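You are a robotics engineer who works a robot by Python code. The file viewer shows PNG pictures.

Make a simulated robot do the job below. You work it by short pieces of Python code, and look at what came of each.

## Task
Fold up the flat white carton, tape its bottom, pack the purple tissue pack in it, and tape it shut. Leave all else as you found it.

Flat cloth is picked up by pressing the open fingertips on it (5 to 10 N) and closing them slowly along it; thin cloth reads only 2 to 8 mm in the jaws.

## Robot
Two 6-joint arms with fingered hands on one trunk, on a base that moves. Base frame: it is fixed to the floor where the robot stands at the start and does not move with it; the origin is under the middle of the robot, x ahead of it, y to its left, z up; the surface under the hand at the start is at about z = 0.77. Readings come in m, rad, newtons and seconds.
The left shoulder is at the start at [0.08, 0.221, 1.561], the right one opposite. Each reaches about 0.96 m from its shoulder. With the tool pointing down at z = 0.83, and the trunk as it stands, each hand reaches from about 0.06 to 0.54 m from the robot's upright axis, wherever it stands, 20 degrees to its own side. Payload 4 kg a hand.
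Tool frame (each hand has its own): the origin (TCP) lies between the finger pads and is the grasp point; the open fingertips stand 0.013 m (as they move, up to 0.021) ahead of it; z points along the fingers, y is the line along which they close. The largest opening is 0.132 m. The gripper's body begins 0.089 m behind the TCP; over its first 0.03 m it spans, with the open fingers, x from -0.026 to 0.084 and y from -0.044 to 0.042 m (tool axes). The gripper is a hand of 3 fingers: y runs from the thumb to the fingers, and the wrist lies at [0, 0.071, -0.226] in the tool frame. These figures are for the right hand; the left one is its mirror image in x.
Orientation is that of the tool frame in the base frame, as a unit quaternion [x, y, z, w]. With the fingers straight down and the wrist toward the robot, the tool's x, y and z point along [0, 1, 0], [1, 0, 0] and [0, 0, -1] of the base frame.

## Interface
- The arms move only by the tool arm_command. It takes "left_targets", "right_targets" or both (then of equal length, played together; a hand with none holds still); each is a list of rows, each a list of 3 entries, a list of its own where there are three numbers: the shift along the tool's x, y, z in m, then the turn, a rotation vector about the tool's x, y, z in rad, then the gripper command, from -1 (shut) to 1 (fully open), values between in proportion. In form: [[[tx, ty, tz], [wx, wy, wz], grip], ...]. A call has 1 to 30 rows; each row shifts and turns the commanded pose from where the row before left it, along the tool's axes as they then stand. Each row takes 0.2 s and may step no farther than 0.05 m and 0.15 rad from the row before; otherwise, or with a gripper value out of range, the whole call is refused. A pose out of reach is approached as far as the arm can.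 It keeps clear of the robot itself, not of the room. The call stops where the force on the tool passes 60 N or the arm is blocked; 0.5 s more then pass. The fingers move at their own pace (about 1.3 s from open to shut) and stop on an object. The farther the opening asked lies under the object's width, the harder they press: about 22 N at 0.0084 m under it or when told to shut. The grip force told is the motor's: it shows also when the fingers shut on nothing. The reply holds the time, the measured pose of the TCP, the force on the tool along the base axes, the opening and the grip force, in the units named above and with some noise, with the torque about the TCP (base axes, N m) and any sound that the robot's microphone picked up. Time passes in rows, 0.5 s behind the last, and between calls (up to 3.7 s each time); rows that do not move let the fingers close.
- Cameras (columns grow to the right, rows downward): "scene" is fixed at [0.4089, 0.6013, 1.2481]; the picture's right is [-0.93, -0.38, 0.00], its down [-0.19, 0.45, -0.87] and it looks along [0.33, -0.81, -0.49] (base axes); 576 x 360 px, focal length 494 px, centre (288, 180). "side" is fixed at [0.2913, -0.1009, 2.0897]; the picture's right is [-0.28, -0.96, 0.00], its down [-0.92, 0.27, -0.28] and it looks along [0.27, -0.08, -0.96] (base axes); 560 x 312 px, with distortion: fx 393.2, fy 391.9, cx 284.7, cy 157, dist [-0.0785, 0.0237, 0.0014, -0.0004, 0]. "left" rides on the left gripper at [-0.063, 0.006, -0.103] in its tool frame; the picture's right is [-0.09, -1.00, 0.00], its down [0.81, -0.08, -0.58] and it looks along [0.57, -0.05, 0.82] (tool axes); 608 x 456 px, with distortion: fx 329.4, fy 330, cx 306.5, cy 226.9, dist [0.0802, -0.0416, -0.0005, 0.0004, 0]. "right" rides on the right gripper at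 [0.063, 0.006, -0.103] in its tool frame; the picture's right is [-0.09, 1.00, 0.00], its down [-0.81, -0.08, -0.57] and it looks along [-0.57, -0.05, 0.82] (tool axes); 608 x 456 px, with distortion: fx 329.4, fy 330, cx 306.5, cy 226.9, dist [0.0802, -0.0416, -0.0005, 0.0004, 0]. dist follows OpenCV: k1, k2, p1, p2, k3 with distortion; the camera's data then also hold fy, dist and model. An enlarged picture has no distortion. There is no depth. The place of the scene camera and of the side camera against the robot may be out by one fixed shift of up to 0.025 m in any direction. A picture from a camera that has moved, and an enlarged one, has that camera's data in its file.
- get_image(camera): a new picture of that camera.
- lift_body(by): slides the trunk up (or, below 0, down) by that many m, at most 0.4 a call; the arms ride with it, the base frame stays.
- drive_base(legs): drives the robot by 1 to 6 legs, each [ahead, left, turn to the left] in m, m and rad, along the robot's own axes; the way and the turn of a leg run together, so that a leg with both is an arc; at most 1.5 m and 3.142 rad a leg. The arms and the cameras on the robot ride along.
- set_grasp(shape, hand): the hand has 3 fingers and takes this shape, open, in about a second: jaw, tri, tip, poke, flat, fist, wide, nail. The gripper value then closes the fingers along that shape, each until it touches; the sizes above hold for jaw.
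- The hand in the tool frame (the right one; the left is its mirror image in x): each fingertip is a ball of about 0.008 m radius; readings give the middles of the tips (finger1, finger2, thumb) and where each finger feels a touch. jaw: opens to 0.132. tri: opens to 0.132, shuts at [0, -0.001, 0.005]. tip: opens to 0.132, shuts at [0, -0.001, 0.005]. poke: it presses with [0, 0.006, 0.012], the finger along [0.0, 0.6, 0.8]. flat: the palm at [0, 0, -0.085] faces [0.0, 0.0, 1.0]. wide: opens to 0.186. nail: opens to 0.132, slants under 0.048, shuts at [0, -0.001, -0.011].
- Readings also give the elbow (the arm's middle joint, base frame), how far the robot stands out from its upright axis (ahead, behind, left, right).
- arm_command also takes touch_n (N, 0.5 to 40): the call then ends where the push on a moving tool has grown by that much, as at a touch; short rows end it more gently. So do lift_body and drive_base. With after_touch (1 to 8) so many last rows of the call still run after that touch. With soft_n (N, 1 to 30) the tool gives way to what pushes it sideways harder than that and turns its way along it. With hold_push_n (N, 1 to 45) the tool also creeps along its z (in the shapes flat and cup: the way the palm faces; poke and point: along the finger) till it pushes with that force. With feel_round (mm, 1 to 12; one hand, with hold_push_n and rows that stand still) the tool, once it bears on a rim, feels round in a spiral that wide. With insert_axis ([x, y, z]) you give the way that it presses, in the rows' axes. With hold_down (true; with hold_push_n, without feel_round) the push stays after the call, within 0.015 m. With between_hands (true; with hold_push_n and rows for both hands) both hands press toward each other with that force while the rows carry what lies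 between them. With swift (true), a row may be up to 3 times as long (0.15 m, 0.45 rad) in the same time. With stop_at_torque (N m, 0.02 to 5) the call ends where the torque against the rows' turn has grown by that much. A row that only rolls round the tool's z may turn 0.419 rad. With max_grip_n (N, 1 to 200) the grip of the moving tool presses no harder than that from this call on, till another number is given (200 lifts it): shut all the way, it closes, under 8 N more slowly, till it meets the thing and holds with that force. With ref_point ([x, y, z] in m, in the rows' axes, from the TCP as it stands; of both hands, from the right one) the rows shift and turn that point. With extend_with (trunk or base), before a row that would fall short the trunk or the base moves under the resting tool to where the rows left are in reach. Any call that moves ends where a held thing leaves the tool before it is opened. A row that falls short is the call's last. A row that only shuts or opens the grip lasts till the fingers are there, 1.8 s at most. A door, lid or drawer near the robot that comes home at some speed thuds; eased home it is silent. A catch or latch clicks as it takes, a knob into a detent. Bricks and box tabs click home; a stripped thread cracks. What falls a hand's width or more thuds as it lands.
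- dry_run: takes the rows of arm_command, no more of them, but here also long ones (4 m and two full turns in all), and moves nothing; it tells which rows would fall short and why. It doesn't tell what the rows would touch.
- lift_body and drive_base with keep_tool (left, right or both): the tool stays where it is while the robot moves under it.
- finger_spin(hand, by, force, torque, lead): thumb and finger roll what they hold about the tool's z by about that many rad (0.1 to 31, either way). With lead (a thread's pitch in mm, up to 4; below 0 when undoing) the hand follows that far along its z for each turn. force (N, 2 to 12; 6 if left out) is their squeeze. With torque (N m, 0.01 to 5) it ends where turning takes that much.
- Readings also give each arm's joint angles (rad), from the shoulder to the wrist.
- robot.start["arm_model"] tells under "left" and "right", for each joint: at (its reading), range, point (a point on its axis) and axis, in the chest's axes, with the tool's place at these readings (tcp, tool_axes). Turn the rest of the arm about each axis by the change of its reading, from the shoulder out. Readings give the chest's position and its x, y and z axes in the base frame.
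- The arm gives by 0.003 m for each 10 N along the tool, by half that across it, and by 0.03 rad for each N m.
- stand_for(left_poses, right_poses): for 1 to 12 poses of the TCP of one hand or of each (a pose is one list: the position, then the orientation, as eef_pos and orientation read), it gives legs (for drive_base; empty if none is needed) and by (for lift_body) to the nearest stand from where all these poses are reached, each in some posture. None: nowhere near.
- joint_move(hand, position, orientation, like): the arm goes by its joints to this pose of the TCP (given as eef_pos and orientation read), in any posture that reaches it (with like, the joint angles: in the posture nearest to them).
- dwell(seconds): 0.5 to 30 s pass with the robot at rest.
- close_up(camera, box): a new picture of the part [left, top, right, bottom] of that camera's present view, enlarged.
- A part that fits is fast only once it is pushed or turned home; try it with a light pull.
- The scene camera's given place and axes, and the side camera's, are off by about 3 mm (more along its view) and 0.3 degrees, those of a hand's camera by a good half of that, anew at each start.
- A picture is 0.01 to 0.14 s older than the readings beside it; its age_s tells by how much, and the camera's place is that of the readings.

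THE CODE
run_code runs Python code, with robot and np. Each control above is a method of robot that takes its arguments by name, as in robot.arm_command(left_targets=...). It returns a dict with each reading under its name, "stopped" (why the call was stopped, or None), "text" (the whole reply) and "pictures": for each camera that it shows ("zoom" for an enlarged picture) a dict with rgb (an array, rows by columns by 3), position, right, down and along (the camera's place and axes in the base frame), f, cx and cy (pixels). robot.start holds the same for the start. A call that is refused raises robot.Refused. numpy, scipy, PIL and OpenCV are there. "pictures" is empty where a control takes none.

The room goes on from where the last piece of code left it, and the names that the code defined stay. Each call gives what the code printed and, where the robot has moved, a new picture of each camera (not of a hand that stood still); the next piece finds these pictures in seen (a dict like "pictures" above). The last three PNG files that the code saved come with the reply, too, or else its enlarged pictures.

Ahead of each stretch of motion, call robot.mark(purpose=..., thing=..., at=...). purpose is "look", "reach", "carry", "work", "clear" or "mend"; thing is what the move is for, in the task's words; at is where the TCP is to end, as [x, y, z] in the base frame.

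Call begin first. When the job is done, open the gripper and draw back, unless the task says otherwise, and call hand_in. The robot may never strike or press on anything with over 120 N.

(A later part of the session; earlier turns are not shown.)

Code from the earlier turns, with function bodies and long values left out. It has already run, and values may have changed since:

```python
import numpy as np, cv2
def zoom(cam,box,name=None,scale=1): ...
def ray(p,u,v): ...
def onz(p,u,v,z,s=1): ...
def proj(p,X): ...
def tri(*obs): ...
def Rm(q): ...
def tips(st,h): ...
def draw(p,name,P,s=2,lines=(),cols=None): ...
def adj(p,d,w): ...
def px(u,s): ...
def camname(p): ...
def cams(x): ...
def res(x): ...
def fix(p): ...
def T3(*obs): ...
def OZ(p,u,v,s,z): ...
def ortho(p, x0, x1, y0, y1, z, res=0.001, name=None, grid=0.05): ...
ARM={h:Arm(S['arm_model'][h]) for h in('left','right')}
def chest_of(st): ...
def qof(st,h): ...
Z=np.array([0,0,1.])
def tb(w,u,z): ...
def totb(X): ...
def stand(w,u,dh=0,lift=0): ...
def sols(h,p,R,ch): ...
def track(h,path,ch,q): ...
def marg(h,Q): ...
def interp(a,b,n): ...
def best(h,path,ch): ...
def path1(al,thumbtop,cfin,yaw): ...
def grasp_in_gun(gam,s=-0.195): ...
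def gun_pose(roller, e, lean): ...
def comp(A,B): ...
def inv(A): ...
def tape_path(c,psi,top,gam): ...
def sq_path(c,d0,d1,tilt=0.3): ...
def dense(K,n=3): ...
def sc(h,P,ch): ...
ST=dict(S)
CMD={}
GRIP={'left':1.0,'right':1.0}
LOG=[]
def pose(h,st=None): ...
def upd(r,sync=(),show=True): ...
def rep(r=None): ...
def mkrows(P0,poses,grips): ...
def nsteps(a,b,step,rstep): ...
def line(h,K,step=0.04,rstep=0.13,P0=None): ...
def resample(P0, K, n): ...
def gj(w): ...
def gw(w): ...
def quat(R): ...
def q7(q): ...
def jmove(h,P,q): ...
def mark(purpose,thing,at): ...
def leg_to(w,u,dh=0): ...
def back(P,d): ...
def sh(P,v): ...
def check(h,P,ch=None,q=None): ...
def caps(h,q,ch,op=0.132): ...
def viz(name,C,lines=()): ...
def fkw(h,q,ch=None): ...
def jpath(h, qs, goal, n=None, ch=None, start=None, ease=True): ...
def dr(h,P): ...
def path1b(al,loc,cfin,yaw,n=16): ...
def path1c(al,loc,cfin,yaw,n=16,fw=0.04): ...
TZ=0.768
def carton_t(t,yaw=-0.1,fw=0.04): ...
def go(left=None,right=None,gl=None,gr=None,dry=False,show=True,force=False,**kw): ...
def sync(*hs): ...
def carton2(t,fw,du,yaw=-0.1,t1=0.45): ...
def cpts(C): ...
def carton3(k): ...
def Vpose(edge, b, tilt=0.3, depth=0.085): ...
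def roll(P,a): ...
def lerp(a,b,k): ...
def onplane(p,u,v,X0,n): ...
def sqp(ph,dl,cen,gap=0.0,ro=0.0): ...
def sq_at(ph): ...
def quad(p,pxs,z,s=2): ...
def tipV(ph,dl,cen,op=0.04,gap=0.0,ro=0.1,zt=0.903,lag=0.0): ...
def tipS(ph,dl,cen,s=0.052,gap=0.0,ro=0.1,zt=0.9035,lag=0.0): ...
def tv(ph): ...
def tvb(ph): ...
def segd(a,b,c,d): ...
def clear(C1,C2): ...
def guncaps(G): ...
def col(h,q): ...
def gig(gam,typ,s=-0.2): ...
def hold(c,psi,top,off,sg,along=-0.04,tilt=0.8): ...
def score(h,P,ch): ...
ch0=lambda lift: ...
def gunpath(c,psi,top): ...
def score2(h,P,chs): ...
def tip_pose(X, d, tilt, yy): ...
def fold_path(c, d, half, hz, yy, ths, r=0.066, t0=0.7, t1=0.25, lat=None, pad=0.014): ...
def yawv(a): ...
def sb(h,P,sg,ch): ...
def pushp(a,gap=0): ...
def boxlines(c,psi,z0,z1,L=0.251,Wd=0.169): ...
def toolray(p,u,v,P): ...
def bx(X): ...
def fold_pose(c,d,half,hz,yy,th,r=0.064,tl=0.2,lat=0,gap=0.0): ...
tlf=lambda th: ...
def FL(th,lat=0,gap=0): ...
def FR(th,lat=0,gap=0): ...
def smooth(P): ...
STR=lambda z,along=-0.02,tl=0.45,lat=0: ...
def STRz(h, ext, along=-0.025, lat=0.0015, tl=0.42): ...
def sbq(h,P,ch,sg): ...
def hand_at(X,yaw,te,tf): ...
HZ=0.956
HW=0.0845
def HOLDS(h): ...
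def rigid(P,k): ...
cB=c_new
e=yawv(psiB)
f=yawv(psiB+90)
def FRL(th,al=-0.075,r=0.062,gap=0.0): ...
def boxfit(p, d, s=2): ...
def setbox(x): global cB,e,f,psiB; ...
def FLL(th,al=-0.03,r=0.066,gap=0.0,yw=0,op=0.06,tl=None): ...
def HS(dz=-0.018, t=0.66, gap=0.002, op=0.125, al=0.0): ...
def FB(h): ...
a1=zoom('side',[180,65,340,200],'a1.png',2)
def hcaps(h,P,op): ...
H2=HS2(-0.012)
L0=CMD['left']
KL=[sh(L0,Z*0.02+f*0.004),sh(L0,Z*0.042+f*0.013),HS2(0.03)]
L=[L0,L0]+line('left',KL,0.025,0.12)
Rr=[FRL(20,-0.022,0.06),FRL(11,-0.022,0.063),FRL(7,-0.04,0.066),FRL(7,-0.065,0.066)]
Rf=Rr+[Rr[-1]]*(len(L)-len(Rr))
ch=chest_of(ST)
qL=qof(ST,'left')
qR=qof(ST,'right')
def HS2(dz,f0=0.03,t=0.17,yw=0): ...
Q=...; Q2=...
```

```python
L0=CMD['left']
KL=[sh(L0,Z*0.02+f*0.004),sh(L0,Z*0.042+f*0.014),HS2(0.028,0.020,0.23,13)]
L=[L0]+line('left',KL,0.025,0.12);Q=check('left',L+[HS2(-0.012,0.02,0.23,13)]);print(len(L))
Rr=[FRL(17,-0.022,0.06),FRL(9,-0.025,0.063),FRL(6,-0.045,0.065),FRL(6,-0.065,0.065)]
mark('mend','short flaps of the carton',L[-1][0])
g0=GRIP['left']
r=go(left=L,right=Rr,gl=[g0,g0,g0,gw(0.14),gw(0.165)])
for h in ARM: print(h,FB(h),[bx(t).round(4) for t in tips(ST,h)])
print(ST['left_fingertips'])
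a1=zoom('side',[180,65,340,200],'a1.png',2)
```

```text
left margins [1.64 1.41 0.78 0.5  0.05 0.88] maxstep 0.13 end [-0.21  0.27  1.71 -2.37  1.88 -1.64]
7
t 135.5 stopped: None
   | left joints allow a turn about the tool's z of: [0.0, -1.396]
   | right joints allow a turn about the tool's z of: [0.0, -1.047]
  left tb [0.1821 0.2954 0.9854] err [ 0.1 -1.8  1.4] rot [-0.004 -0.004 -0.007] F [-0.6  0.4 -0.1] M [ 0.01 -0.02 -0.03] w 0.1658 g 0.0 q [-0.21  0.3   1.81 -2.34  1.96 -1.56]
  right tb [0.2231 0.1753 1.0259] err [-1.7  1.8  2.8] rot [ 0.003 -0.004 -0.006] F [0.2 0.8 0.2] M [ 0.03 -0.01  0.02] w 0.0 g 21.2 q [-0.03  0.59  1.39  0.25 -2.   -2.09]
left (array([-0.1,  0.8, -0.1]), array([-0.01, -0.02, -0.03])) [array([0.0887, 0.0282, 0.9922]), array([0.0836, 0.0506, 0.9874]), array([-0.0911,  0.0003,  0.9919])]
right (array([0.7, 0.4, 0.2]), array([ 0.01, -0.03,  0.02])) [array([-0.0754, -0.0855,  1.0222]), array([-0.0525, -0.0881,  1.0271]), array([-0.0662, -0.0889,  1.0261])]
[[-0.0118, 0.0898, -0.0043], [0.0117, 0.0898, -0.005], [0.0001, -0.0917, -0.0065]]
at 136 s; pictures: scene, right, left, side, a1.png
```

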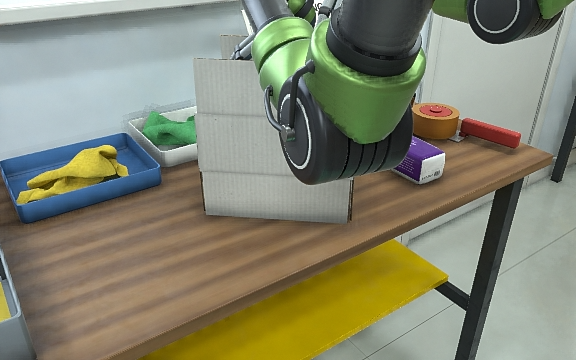

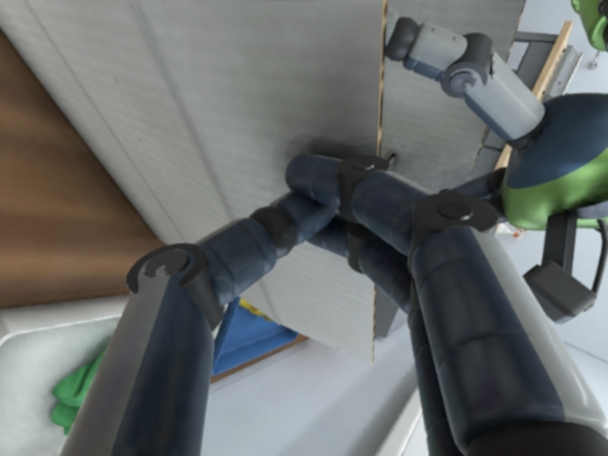

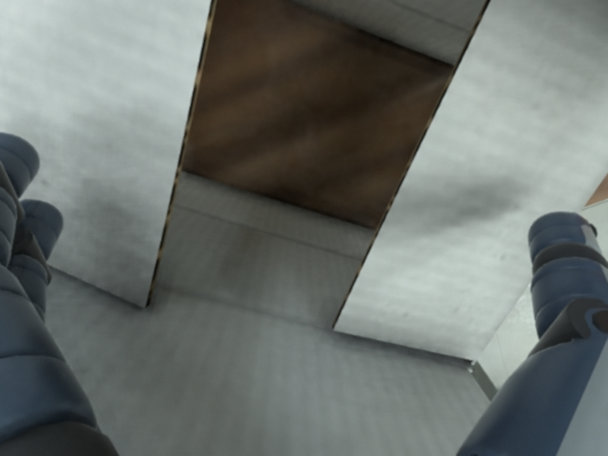

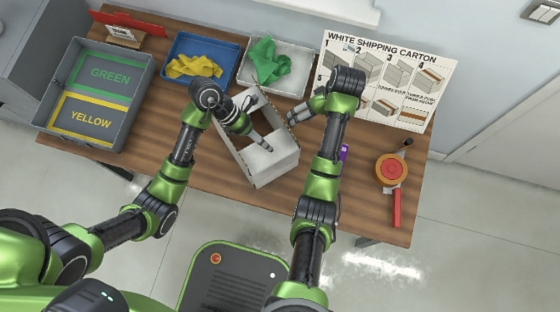

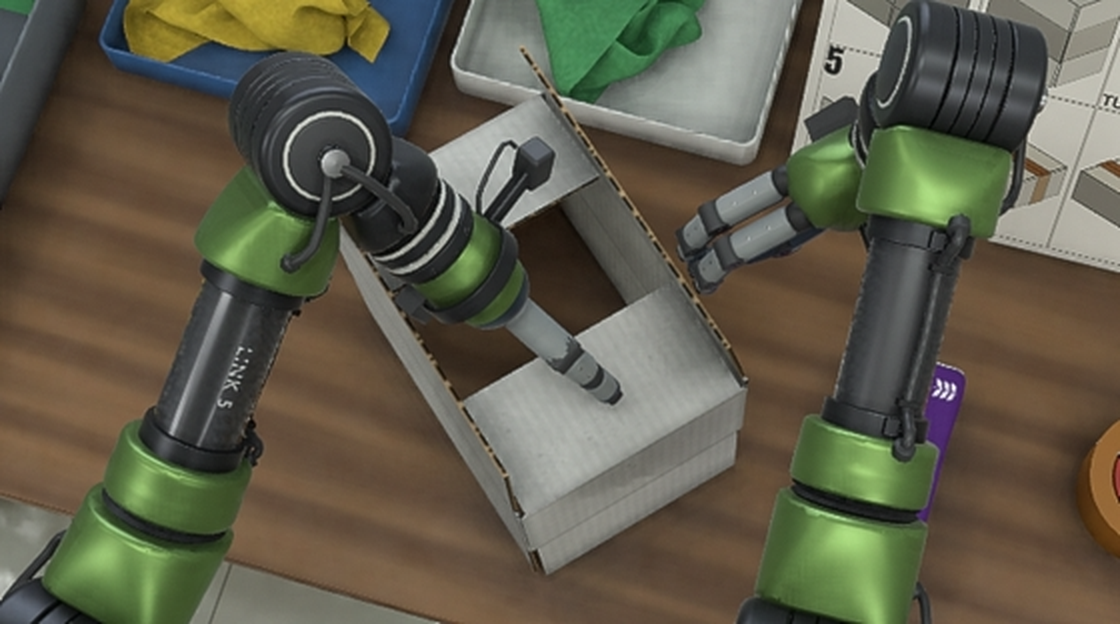

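```python
L=[HS2(d,0.02,0.23,13) for d in(0.014,0.002,-0.007,-0.0145)]
mark('work','short flaps of the carton',L[-1][0])
r=go(left=L)
print(FB('left'),[bx(t).round(4) for t in tips(ST,'left')])
if FB('left')[0][2]>6.5:
    Rr=[FRL(th,-0.065,0.066) for th in (12,18,24,30,36,42,48,54,60)]
    mark('work','long flap of the carton',Rr[-1][0])
    r=go(right=Rr)
    for h in ARM: print(h,FB(h),[bx(t).round(4) for t in tips(ST,h)])
a1=zoom('side',[180,65,340,200],'a1.png',2)
```

```text
t 136.9 stopped: None
   | left_touch: [-, [0.0166, 0.098, -0.0009], [0.0052, -0.1009, -0.0023]]
   | left joints allow a turn about the tool's z of: [0.175, -1.396]
  left tb [0.1821 0.295  0.9449] err [ 0.1 -2.1  3.4] rot [-0.002 -0.004 -0.009] F [0.5 0.4 6.7] M [-0.08  0.07 -0.08] w 0.1663 g 0.0 q [-0.21  0.26  1.73 -2.37  1.89 -1.64]
  right tb [0.2229 0.1755 1.0259] err [-1.9  2.   2.8] rot [ 0.001 -0.005 -0.006] F [-1.   0.4  0.4] M [-0.01  0.02  0.  ] w 0.0 g 21.9 q [-0.03  0.59  1.38  0.25 -2.   -2.09]
(array([ 0.6, -0.1,  6.7]), array([ 0.  ,  0.1 , -0.08])) [array([0.0884, 0.0277, 0.9518]), array([0.0846, 0.0508, 0.9476]), array([-0.092 ,  0.    ,  0.9519])]
t 139.3 stopped: None
   | left_touch: [-, [0.0163, 0.0982, 0.0001], [0.0053, -0.0997, -0.0021]]
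   | right joints allow a turn about the tool's z of: [0.175, -1.047]
  left tb [0.1836 0.2957 0.9444] err [ 1.7 -1.4  2.9] rot [-0.    -0.004 -0.006] F [-1.5  2.6  5.1] M [-0.02  0.01  0.04] w 0.1663 g 0.0 q [-0.21  0.26  1.73 -2.37  1.88 -1.64]
  right tb [0.1826 0.2109 1.0058] err [-0.2  1.4  4.9] rot [ 0.002 -0.005 -0.004] F [ 1.5 -2.6  6.2] M [-0.05  0.02  0.04] w 0.0 g 21.5 q [-0.17  0.37  1.75  0.05 -1.91 -2.02]
left (array([1. , 2.8, 5.1]), array([-0.  ,  0.02,  0.04])) [array([0.0899, 0.0273, 0.9515]), array([0.0847, 0.0505, 0.9478]), array([-0.0894, -0.0006,  0.9514])]
right (array([-1. , -2.8,  6.2]), array([-0.02,  0.05,  0.04])) [array([-0.0757, -0.0331,  1.001 ]), array([-0.052 , -0.0344,  1.0069]), array([-0.0656, -0.0351,  1.0055])]
at 139 s; pictures: scene, right, left, side, a1.png
```

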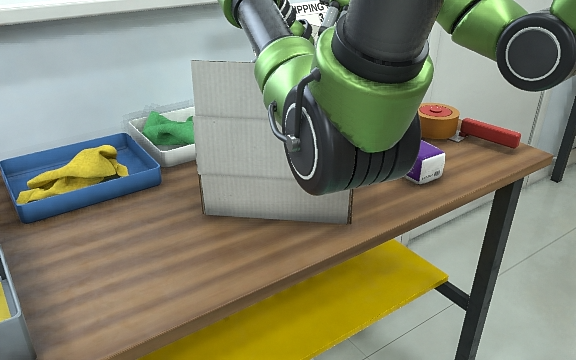

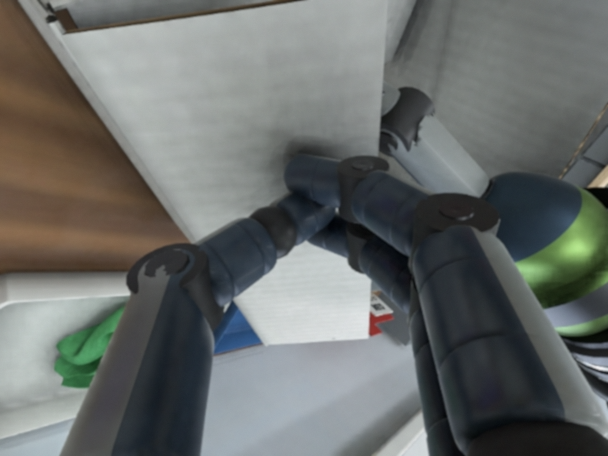

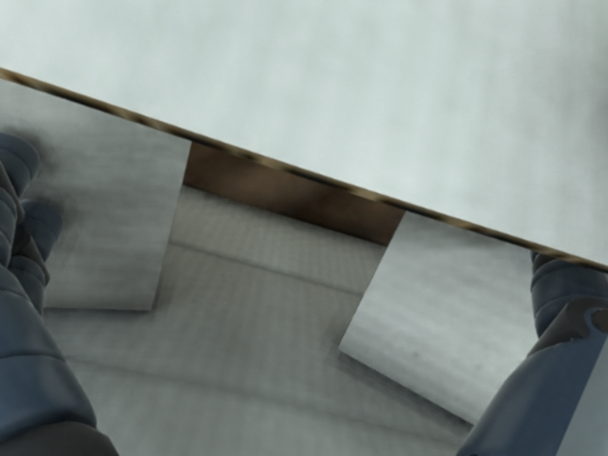

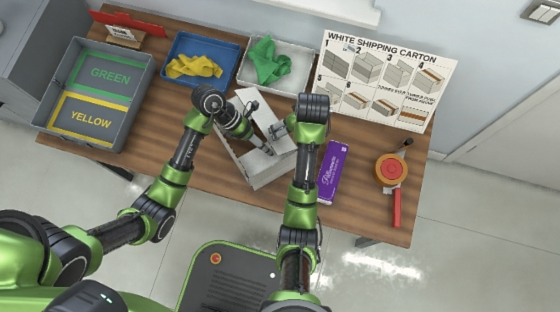

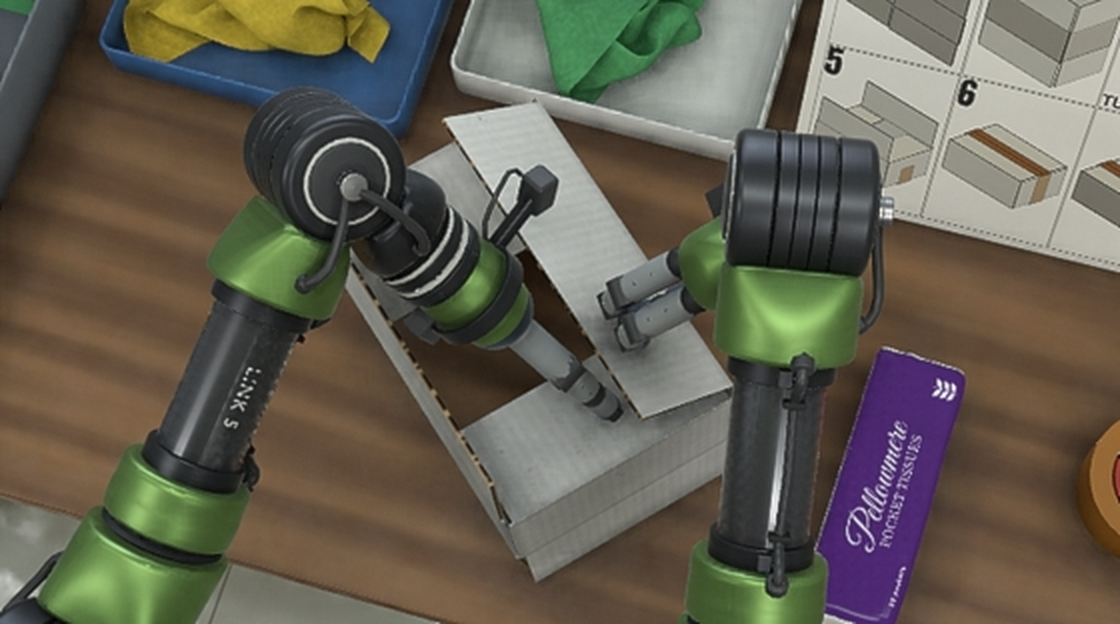

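```python
z1=zoom('side',[220,140,300,200],'z1.png',2)
for nm,(u,v,z) in {'Fh':(536,100,HZ),'Nh':(511,524,HZ),'Bh':(731,388,HZ),'Nb':(536,581,TZ),'Nt':(497,500,HZ+.083),'Bt':(641,418,HZ+.053),'Ft':(444,119,HZ+.053)}.items(): print(nm,bx(OZ(a1,u,v,2,z)).round(4))
x=boxfit(a1,{'Fh':(536,100,HZ),'Nh':(511,524,HZ),'Bh':(731,388,HZ)})
a2=zoom('scene',[180,40,400,240],'a2.png',2)
```

```text
Fh [ 0.1223 -0.0774  0.956 ]
Nh [-0.1238  0.0957  0.956 ]
Bh [-0.1252 -0.0738  0.956 ]
Nb [-0.1245  0.0933  0.768 ]
Nt [-0.1273  0.0993  1.039 ]
Bt [-0.1238 -0.0052  1.009 ]
Ft [ 0.119  -0.0087  1.009 ]
centre [0.19   0.2903] psi 48.5 phi 89.6 res 0.0018
at 139 s; pictures: z1.png, a2.png
```

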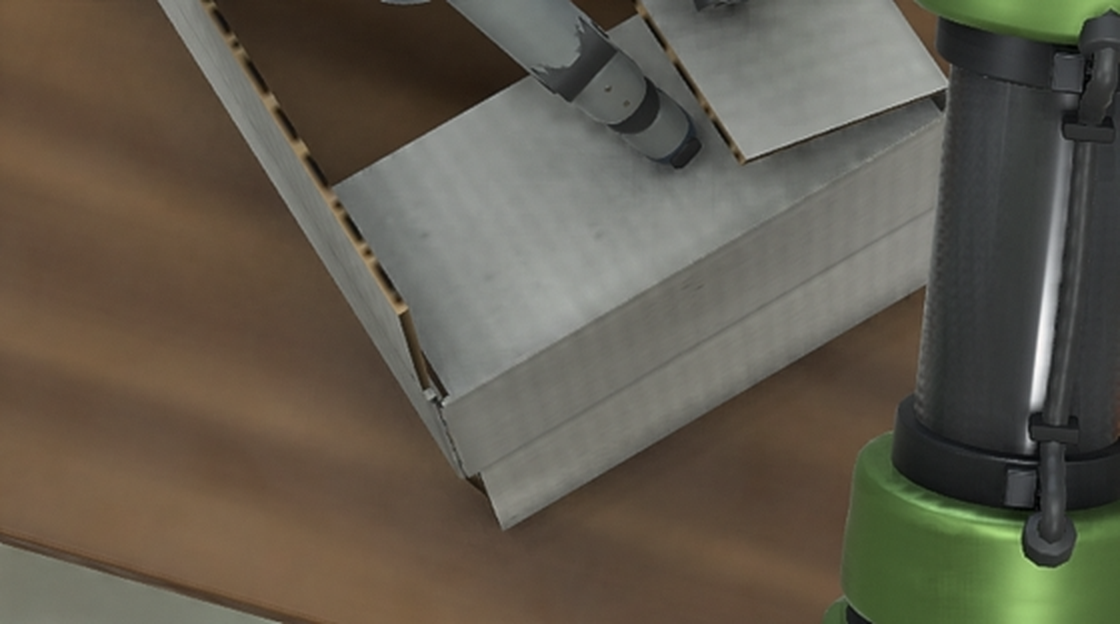

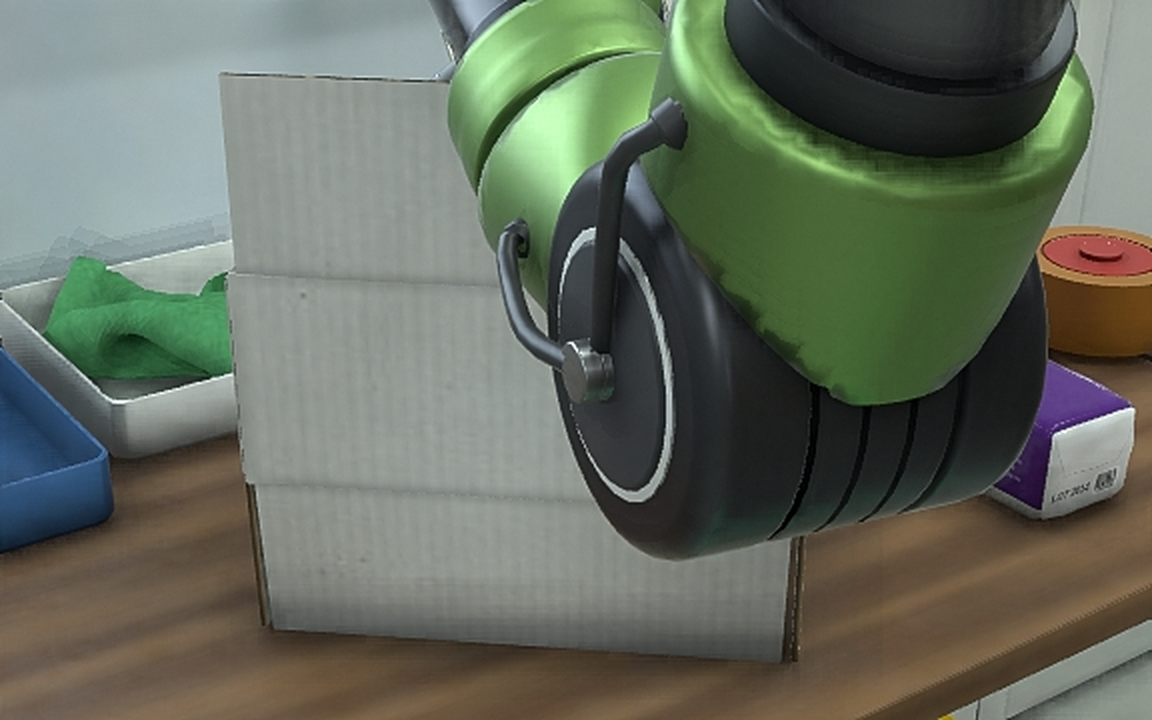

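```python
setbox([0.190,0.2903,np.radians(48.5)])
print(bx(CMD['left'][0]),bx(CMD['right'][0]),bx(FRL(55,-0.065,0.062)[0]))
L0=CMD['left'];Z0=np.r_[cB[:2],HZ]
Fs=FLL(0,-0.005,0.066,0.014)
KL=[sh(L0,Z*0.008+f*0.001),sh(L0,Z*0.034+f*0.007),(Z0+f*0.035+Z*0.07,HS2(0,0,0.33,10)[1]),(Z0+f*0.075+Z*0.115,HS2(0,0,0.52,5)[1]),(Z0+f*0.115+Z*0.105-e*0.005,HS2(0,0,0.68,1)[1]),Fs]
L=[L0,KL[0]]+line('left',KL[1:],0.028,0.12,P0=KL[0]);Q=check('left',L);print(len(L))
dz=-Z*0.003
Rr=[sh(FRL(th,-0.066,r_),dz) for th,r_ in((57,.062),(60,.060),(63,.058),(67,.057),(71,.056),(75,.056),(79,.056),(83,.056),(86,.056),(88,.056))]
print([bx(p).round(3) for p,_ in Rr[:3]]);Q2=check('right',Rr)
n=max(len(L),len(Rr));Lf=L+[L[-1]]*(n-len(L));Rf=Rr+[Rr[-1]]*(n-len(Rr))
print([round(clear(hcaps('left',a,0.165 if i<4 else 0.1),hcaps('right',b,0)),3) for i,(a,b) in enumerate(zip(Lf,Rf))])
mark('work','long flaps of the carton',Rr[-1][0])
g0=GRIP['left']
r=go(left=L,right=Rr,gl=[g0,g0,g0,g0,gw(0.06)])
for h in ARM: print(h,FB(h),[bx(t).round(4) for t in tips(ST,h)])
a1=zoom('side',[180,65,340,200],'a1.png',2)
```

```text
[-0.0002  0.0105  0.9415] [-0.0652 -0.0482  1.0009] [-0.0657 -0.045   1.0028]
left margins [ 1.66  1.07  0.29  0.49 -0.09  0.86] maxstep 0.12 end [ 0.13 -0.09  2.21 -2.03  1.99 -2.14]
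12
[array([-0.067, -0.043,  0.998]), array([-0.067, -0.043,  0.995]), array([-0.067, -0.043,  0.992])]
right margins [1.63 1.43 0.77 2.79 0.11 0.99] maxstep 0.02 end [-0.23  0.27  1.8  -0.07 -1.78 -1.98]
[np.float64(0.015), np.float64(0.014), np.float64(0.015), np.float64(0.019), np.float64(0.039), np.float64(0.053), np.float64(0.066), np.float64(0.082), np.float64(0.101), np.float64(0.12), np.float64(0.119), np.float64(0.121)]
Traceback (most recent call last):
  File "code106", line 14, in <module>
    r=go(left=L,right=Rr,gl=[g0,g0,g0,g0,gw(0.06)])
  File "code30", line 10, in go
    if 'every row is in reach' not in t: raise RuntimeError('not run: '+t)
                                         ^^^^^^^^^^^^^^^^^^^^^^^^^^^^^^^^^
RuntimeError: not run: left hand would fall short: row 5, 6, 7, 8 (row 5: joint 5 at its end (1 is at the shoulder); short by 0.015 m and 0.035 rad; another posture of the arm reaches the last pose; with extend_with the robot looks for a place from which the rows are in reach)
left fingertips at the last pose, as now bent (base frame): [[0.762, 0.024, 1.03], [0.757, 0.041, 1.015], [0.585, -0.016, 1.023]]
right fingertips at the last pose, as now bent (base frame): [[0.647, -0.157, 0.965], [0.67, -0.152, 0.97], [0.659, -0.156, 0.969]]
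at 139 s; pictures: scene, side
```

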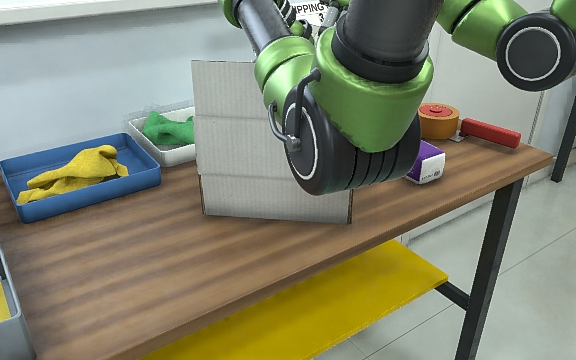

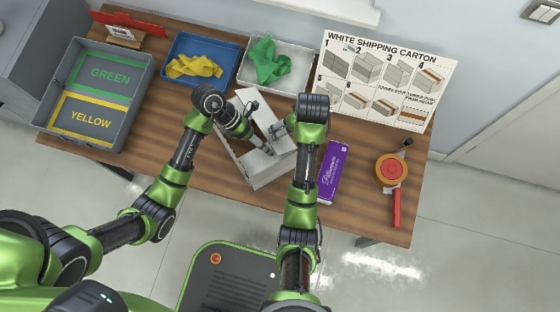

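```python
T60=np.array([[-.012,.038,.005],[.012,.038,.005],[0,-.039,.004]])
def LR(yw,pit,t=0.75): return rv(-f*np.radians(pit))@Rz(np.radians(yw))@zy(-f*np.sin(t)-Z*np.cos(t),e)
def LP(th,yw,pit,r=0.066,gap=0.0,al=0.0):
    R=LR(yw,pit);a=np.radians(th);u=-f*np.sin(a)+Z*np.cos(a);n=f*np.cos(a)+Z*np.sin(a);T=T60@R.T;i=np.argmin(T@n)
    X=np.r_[cB[:2],HZ]+f*HW+u*r+n*(0.0095+gap)+e*al
    return X-(T[i]-e*(T[i]@e)),R
for yw,pit in((0,0),(6,6),(6,-6)): print(yw,pit,(T60@LR(yw,pit).T@np.array([e,f,Z]).T).round(4).tolist())
Fs=LP(0,0,3,0.064,0.014,-0.005)
KL=[sh(L0,Z*0.008+f*0.001),(L0[0]+Z*0.034+f*0.007,LR(13,0,0.3)),(Z0+f*0.03+Z*0.07,LR(13,2,0.45)),(Z0+f*0.07+Z*0.118,LR(11,3,0.65)),(Z0+f*0.115+Z*0.108-e*0.005,LR(6,3,0.75)),Fs]
L=[L0,KL[0]]+line('left',KL[1:],0.03,0.13,P0=KL[0]);Q=check('left',L);print(len(L),Q[:,4].round(2))
for P in L: print(bx(P[0]+P[1]@[0.012,0.09,-0.005]).round(3),bx(P[0]+P[1]@[0.028,0.1,-0.04]).round(3),bx(P[0]+P[1]@[0.048,0,-0.11]).round(3))
```

```text
0 0 [[0.038, -0.0122, 0.0045], [0.038, 0.0054, -0.0118], [-0.039, -0.0027, -0.0029]]
6 6 [[0.0384, -0.0081, 0.0086], [0.0383, 0.0093, -0.0079], [-0.038, -0.0068, -0.0069]]
6 -6 [[0.0393, -0.0081, 0.0004], [0.0358, 0.0093, -0.0157], [-0.0386, -0.0068, 0.0011]]
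left margins [1.66 1.05 0.22 0.49 0.03 0.82] maxstep 0.11 end [ 0.11 -0.1   2.22 -2.09  1.98 -2.18]
12 [1.87 1.89 1.91 1.92 1.92 1.92 1.92 1.93 1.94 1.96 1.97 1.98]
[0.084 0.044 0.944] [0.088 0.07  0.974] [-0.017  0.08   1.038]
[0.084 0.045 0.952] [0.088 0.071 0.982] [-0.017  0.081  1.046]
[0.085 0.05  0.977] [0.089 0.078 1.005] [-0.018  0.094  1.066]
[0.085 0.057 1.002] [0.088 0.086 1.029] [-0.021  0.107  1.085]
[0.085 0.063 1.028] [0.087 0.094 1.053] [-0.023  0.119  1.103]
[0.085 0.075 1.044] [0.087 0.108 1.066] [-0.023  0.137  1.113]
[0.086 0.087 1.059] [0.088 0.121 1.08 ] [-0.023  0.155  1.122]
[0.086 0.1   1.075] [0.088 0.135 1.094] [-0.023  0.173  1.131]
[0.085 0.118 1.07 ] [0.089 0.154 1.086] [-0.021  0.199  1.121]
[0.083 0.137 1.064] [0.089 0.173 1.079] [-0.019  0.224  1.111]
[0.084 0.134 1.039] [0.092 0.171 1.054] [-0.013  0.228  1.086]
[0.085 0.132 1.014] [0.094 0.168 1.029] [-0.007  0.23   1.061]
at 139 s; pictures: none, as the robot has not moved
```

```python
KL=[sh(L0,Z*0.008+f*0.001),(L0[0]+Z*0.034+f*0.006,LR(10,0,0.28)),(Z0+f*0.019+Z*0.052,LR(9,1,0.36)),(Z0+f*0.024+Z*0.082,LR(9,2,0.48)),(Z0+f*0.05+Z*0.112,LR(9,3,0.6)),(Z0+f*0.085+Z*0.12,LR(8,3,0.70)),(Z0+f*0.113+Z*0.10-e*0.005,LR(4,3,0.75)),Fs]
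L=[L0]+KL[:-1]+line('left',KL[-1:],0.025,0.13,P0=KL[-2]);Q=check('left',L);print(len(L),Q[:,4].round(2))
for P in L[:6]: print(bx(P[0]+P[1]@[0,-0.092,-0.006]).round(3),bx(P[0]+P[1]@[0.024,0.1,-0.04]).round(3))
Rr=[sh(FRL(th,-0.066,r_),dz) for th,r_ in((57,.061),(58,.059),(58,.058),(59,.057),(64,.056),(70,.056),(76,.056),(81,.056),(85,.056),(88,.056))]
mark('work','long flaps of the carton',Rr[-1][0])
r=go(left=L,right=Rr,gl=[g0,g0,g0,gw(0.06)])
for h in ARM: print(h,FB(h),[bx(t).round(4) for t in tips(ST,h)])
a1=zoom('side',[180,65,340,200],'a1.png',2)
```

```text
left margins [1.66 1.05 0.25 0.49 0.03 0.82] maxstep 0.17 end [ 0.11 -0.1   2.22 -2.09  1.98 -2.18]
10 [1.87 1.89 1.96 1.98 1.95 1.95 1.95 1.97 1.97 1.98]
[-0.09  -0.01   0.947] [0.089 0.066 0.975]
[-0.09  -0.009  0.955] [0.089 0.067 0.983]
[-0.091  0.002  0.981] [0.092 0.067 1.007]
[-0.091  0.007  1.012] [0.093 0.071 1.039]
[-0.091  0.012  1.04 ] [0.092 0.079 1.066]
[-0.092  0.039  1.068] [0.091 0.108 1.092]
t 142.6 stopped: None
   | left joints allow a turn about the tool's z of: [0.0, -2.094]
   | right joints allow a turn about the tool's z of: [0.349, -1.047]
  left tb [0.0984 0.366  1.0135] err [ 1.7 -0.2  0. ] rot [ 0.001 -0.003 -0.005] F [ 0.  -0.2  0.6] M [ 0.   -0.04  0.01] w 0.0601 g 0.2 q [ 0.11 -0.11  2.23 -2.09  1.98 -2.18]
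  right tb [0.1712 0.2185 0.9725] err [-0.4  1.1  3.5] rot [-0.    -0.007 -0.007] F [ 0.7 -1.7  9.6] M [-0.08  0.14  0.01] w 0.0 g 22.3 q [-0.24  0.27  1.82 -0.08 -1.79 -1.97]
left (array([-0.2, -0.2,  0.6]), array([-0.03, -0.03,  0.01])) [array([0.0337, 0.1068, 1.02  ]), array([0.0352, 0.1237, 1.0045]), array([-0.0426,  0.1159,  1.0087])]
right (array([-0.8, -1.6,  9.6]), array([0.05, 0.15, 0.01])) [array([-0.077 , -0.0301,  0.9671]), array([-0.0533, -0.0313,  0.9734]), array([-0.067 , -0.0317,  0.9719])]
at 143 s; pictures: scene, right, left, side, a1.png
```

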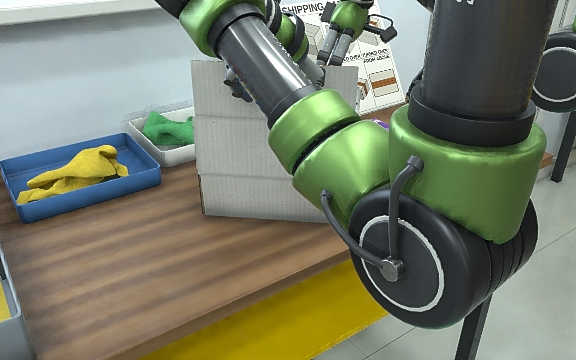

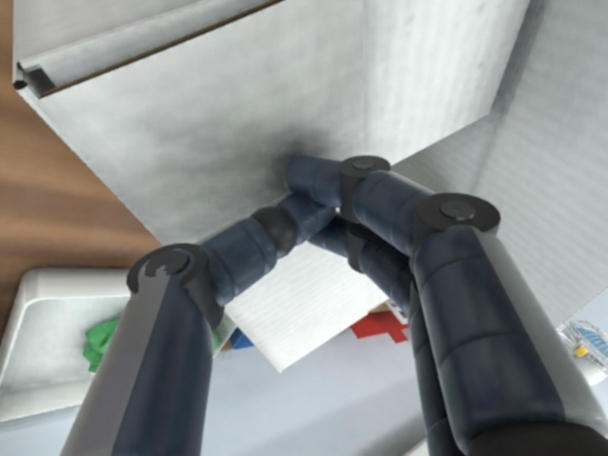

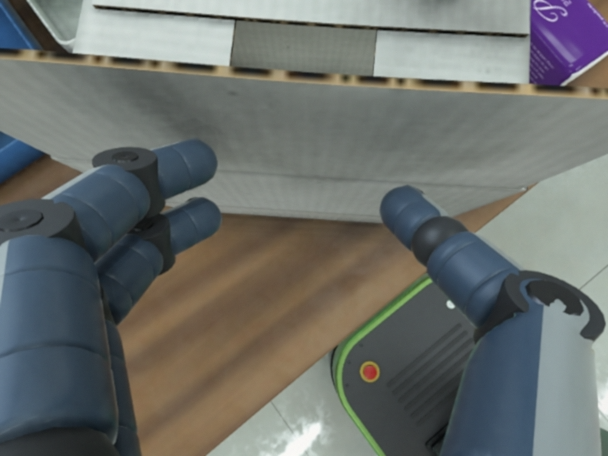

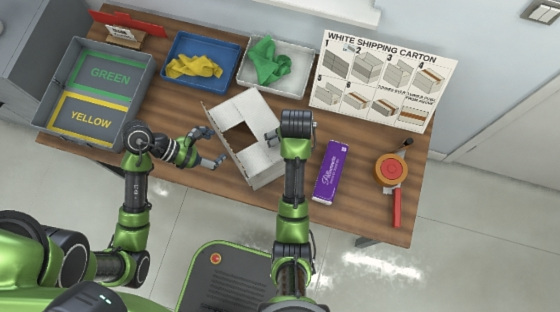

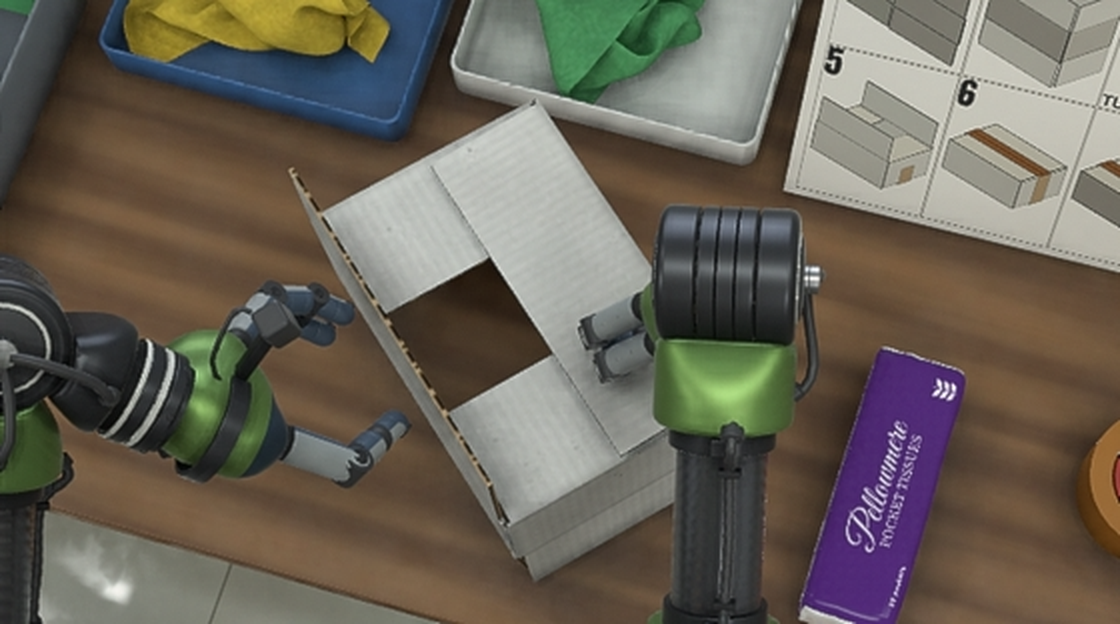

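```python
ths=[0,7,15,23,31,39,47,55,63,70,77,83,88]
L=[LP(th,8,6,0.074-0.011*th/88,0.0,-0.012) for th in ths]
L=line('left',L[:1],0.012,0.1)+L[1:]
Q=check('left',L);print(len(L))
Rr=[sh(CMD['right'],-Z*0.001),sh(CMD['right'],-Z*0.002)]
print([round(clear(hcaps('left',a,0.06),hcaps('right',Rr[-1],0)),3) for a in L])
mark('work','long flaps of the carton',L[-1][0])
r=go(left=L[:7],right=Rr)
for h in ARM: print(h,FB(h),[bx(t).round(4) for t in tips(ST,h)])
a1=zoom('side',[180,65,340,200],'a1.png',2)
```

```text
left margins [1.7  1.03 0.25 0.56 0.08 0.87] maxstep 0.06 end [-0.17 -0.    2.   -2.3   1.6  -2.1 ]
15
[np.float64(0.118), np.float64(0.11), np.float64(0.102), np.float64(0.093), np.float64(0.083), np.float64(0.074), np.float64(0.065), np.float64(0.057), np.float64(0.049), np.float64(0.042), np.float64(0.037), np.float64(0.034), np.float64(0.032), np.float64(0.033), np.float64(0.014)]
t 144.5 stopped: None
   | left_touch: [-, -, [-0.0051, -0.042, 0.0135]]
   | left joints allow a turn about the tool's z of: [0.349, -1.745]
   | right joints allow a turn about the tool's z of: [0.349, -1.047]
  left tb [0.1322 0.3235 1.0299] err [-1.4 -0.6  2. ] rot [ 0.002 -0.001 -0.015] F [-3.7  4.4  1.3] M [-0.01  0.03 -0.21] w 0.059 g 0.1 q [-0.08 -0.06  2.24 -2.24  1.78 -2.03]
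  right tb [0.1737 0.2192 0.9737] err [2.2 1.7 6.7] rot [-0.002 -0.011 -0.006] F [ 1.9 -3.6 11.5] M [-0.13  0.06  0.04] w 0.0 g 21.5 q [-0.24  0.27  1.82 -0.08 -1.78 -1.97]
left (array([0.8, 5.7, 1.3]), array([ 0.02,  0.03, -0.21])) [array([0.0251, 0.0583, 1.0384]), array([0.0252, 0.0751, 1.0229]), array([-0.0501,  0.0576,  1.0232])]
right (array([-1.4, -3.9, 11.5]), array([-0.04,  0.14,  0.04])) [array([-0.0758, -0.0328,  0.969 ]), array([-0.0512, -0.0327,  0.9746]), array([-0.0648, -0.0332,  0.9731])]
at 145 s; pictures: scene, left, side, a1.png
```

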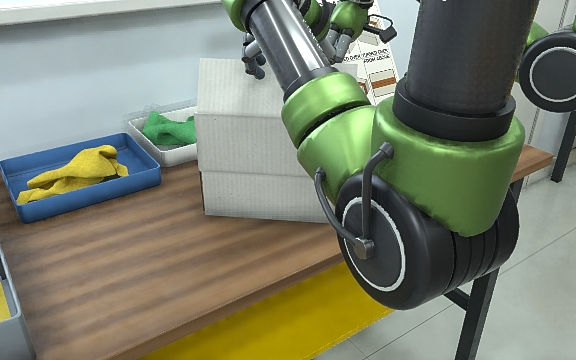

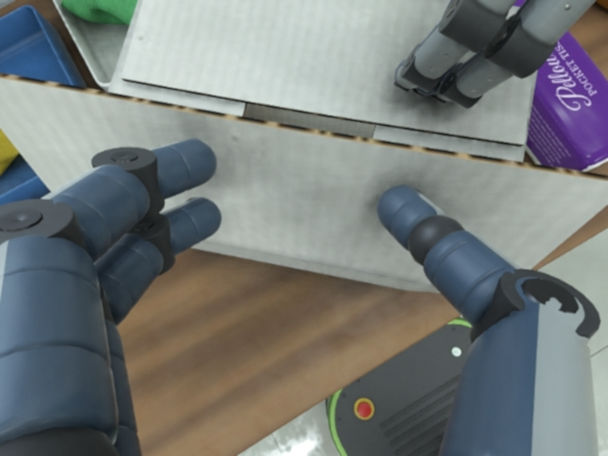

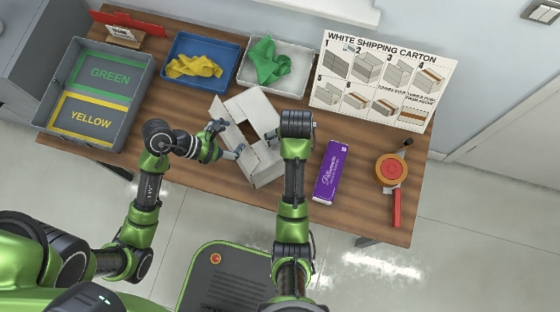

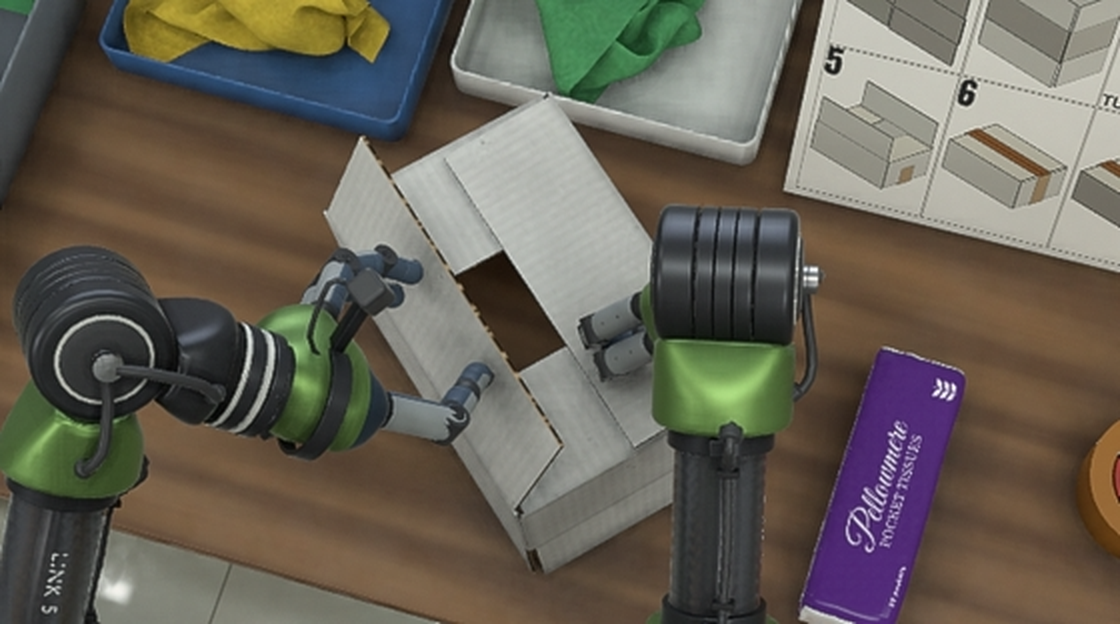

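```python
x=boxfit(a1,{'Fh':(548,94,HZ),'Nh':(521,515,HZ),'Ah':(324,214,HZ)})
setbox(x)
print([bx(t).round(4) for t in tips(ST,'left')],bx(CMD['left'][0]))
ths=[31,38,45,52,59,66,73,79,84,88]
L=[sh(LP(th,8,6,0.0725-0.010*(th-25)/63,0.0,-0.012),-Z*0.0015) for th in ths];print(bx(L[0][0]),bx(L[-1][0]))
Q=check('left',L)
print([round(clear(hcaps('left',a,0.06),hcaps('right',pose('right'),0)),3) for a in L])
mark('work','long flaps of the carton',L[-1][0])
r=go(left=L)
for h in ARM: print(h,FB(h),[bx(t).round(4) for t in tips(ST,h)])
a1=zoom('side',[180,65,340,200],'a1.png',2)
```

```text
centre [0.196  0.2846] psi 48.9 phi 87.9 res 0.0014
[array([0.0259, 0.0664, 1.0384]), array([0.0261, 0.0832, 1.0229]), array([-0.0494,  0.0663,  1.0232])] [-0.0112  0.073   1.0279]
[-0.012   0.0639  1.0276] [-0.012   0.0118  0.9741]
left margins [1.68 1.11 0.36 0.55 0.26 0.9 ] maxstep 0.05 end [-0.18  0.02  1.97 -2.31  1.58 -2.1 ]
[np.float64(0.055), np.float64(0.048), np.float64(0.041), np.float64(0.035), np.float64(0.03), np.float64(0.027), np.float64(0.026), np.float64(0.026), np.float64(0.025), np.float64(0.008)]
t 147.1 stopped: None
   | left_touch: [-, -, [0.0054, -0.0459, 0.0153]]
   | right_touch: [[0.0109, 0.0001, 0.0063], -, -]
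   | left joints allow a turn about the tool's z of: [1.047, -1.571]
  left tb [0.179  0.2813 0.9771] err [-0.3 -2.   3. ] rot [ 0.001 -0.003 -0.01 ] F [-0.9 -0.2  2.8] M [-0.13  0.07 -0.09] w 0.0629 g 0.0 q [-0.19  0.01  2.   -2.31  1.59 -2.09]
  right tb [0.1732 0.2195 0.9734] err [1.7 2.  6.4] rot [-0.    -0.007 -0.007] F [ 1.5 -0.3 10.9] M [-0.08  0.14  0.03] w 0.0 g 21.9 q [-0.24  0.27  1.82 -0.08 -1.79 -1.97]
left (array([-0.8,  0.5,  2.8]), array([-0.03,  0.14, -0.09])) [array([0.0249, 0.0039, 0.9857]), array([0.0249, 0.0207, 0.9701]), array([-0.053 ,  0.0026,  0.9694])]
right (array([ 0.8, -1.3, 10.9]), array([0.06, 0.15, 0.03])) [array([-0.0752, -0.0221,  0.9686]), array([-0.0512, -0.0235,  0.9743]), array([-0.0649, -0.0238,  0.9728])]
at 147 s; pictures: scene, left, side, a1.png
```

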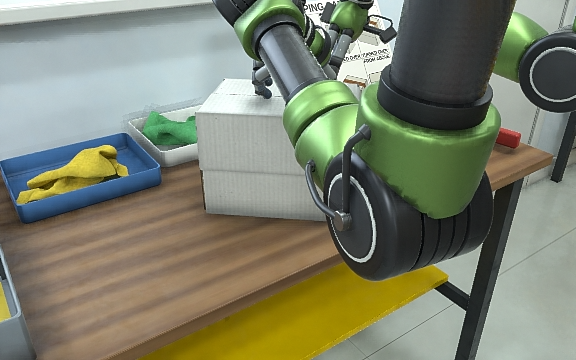

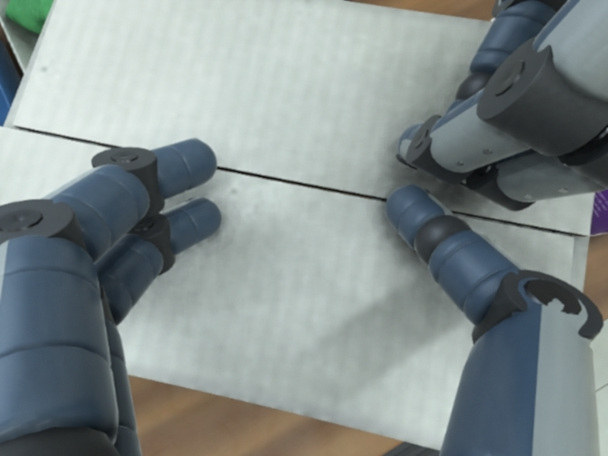

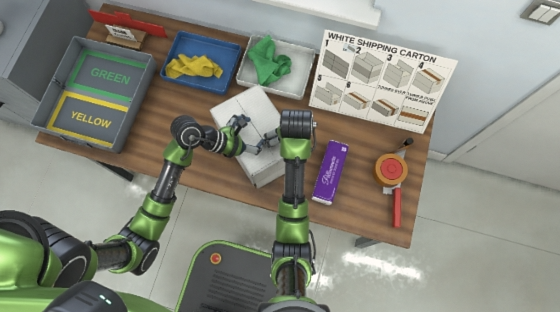

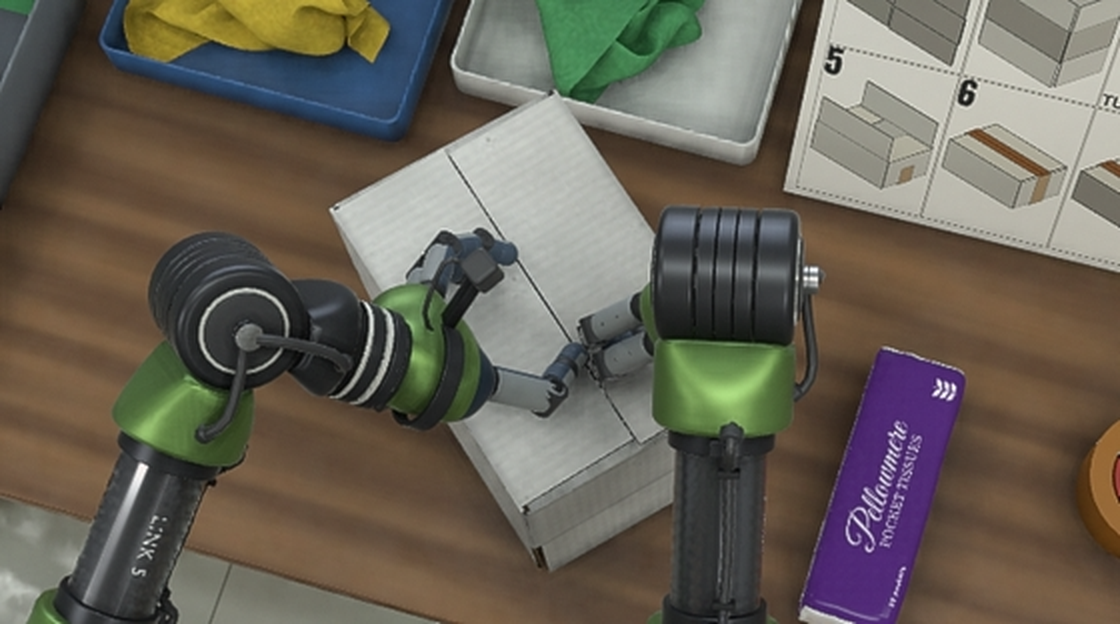

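```python
pl=seen['left']
z1=zoom('side',[215,75,280,125],'z1.png',2)
z2=zoom('side',[235,145,300,195],'z2.png',2)
z3=zoom('scene',[185,65,330,155],'z3.png',2)
ZT=0.9612
print(type(pl),pl.keys())
for nm,(u,v) in {'seamfar':(17,128),'seam':(300,183),'seamnear':(585,236),'Lend_near':(575,236),'Rend_near':(590,233),'Lend_far':(2,126),'Rend_far':(14,126),'Lhinge':(135,378),'Lhinge2':(440,450),'Rhinge':(330,1),'Rhinge2':(490,20)}.items():
    print(nm,bx(onz(pl,u,v,ZT)).round(4))
for nm,(u,v) in {'A':(329,208),'F':(556,90),'N':(526,511),'seamF':(448,152),'seamN':(634,441)}.items(): print(nm,bx(OZ(a1,u,v,2,ZT)).round(4))
```

```text
<class 'dict'> dict_keys(['position', 'right', 'down', 'along', 'f', 'cx', 'cy', 'fy', 'dist', 'model', 'age_s', 'rgb'])
seamfar [ 0.1175 -0.0015  0.9612]
seam [-0.0071 -0.0006  0.9612]
seamnear [-0.1184  0.0004  0.9612]
Lend_near [-0.1149  0.0011  0.9612]
Rend_near [-0.1201 -0.0011  0.9612]
Lend_far [ 0.1243 -0.0012  0.9612]
Rend_far [ 0.1191 -0.0021  0.9612]
Lhinge [0.0392 0.0863 0.9612]
Lhinge2 [-0.0755  0.0864  0.9612]
Rhinge [-0.0038 -0.0846  0.9612]
Rhinge2 [-0.073  -0.0855  0.9612]
A [0.1283 0.0826 0.9612]
F [ 0.1194 -0.0925  0.9612]
N [-0.1232  0.0817  0.9612]
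seamF [ 0.12   -0.006   0.9612]
seamN [-0.1217 -0.0017  0.9612]
at 147 s; pictures: z1.png, z2.png, z3.png
```

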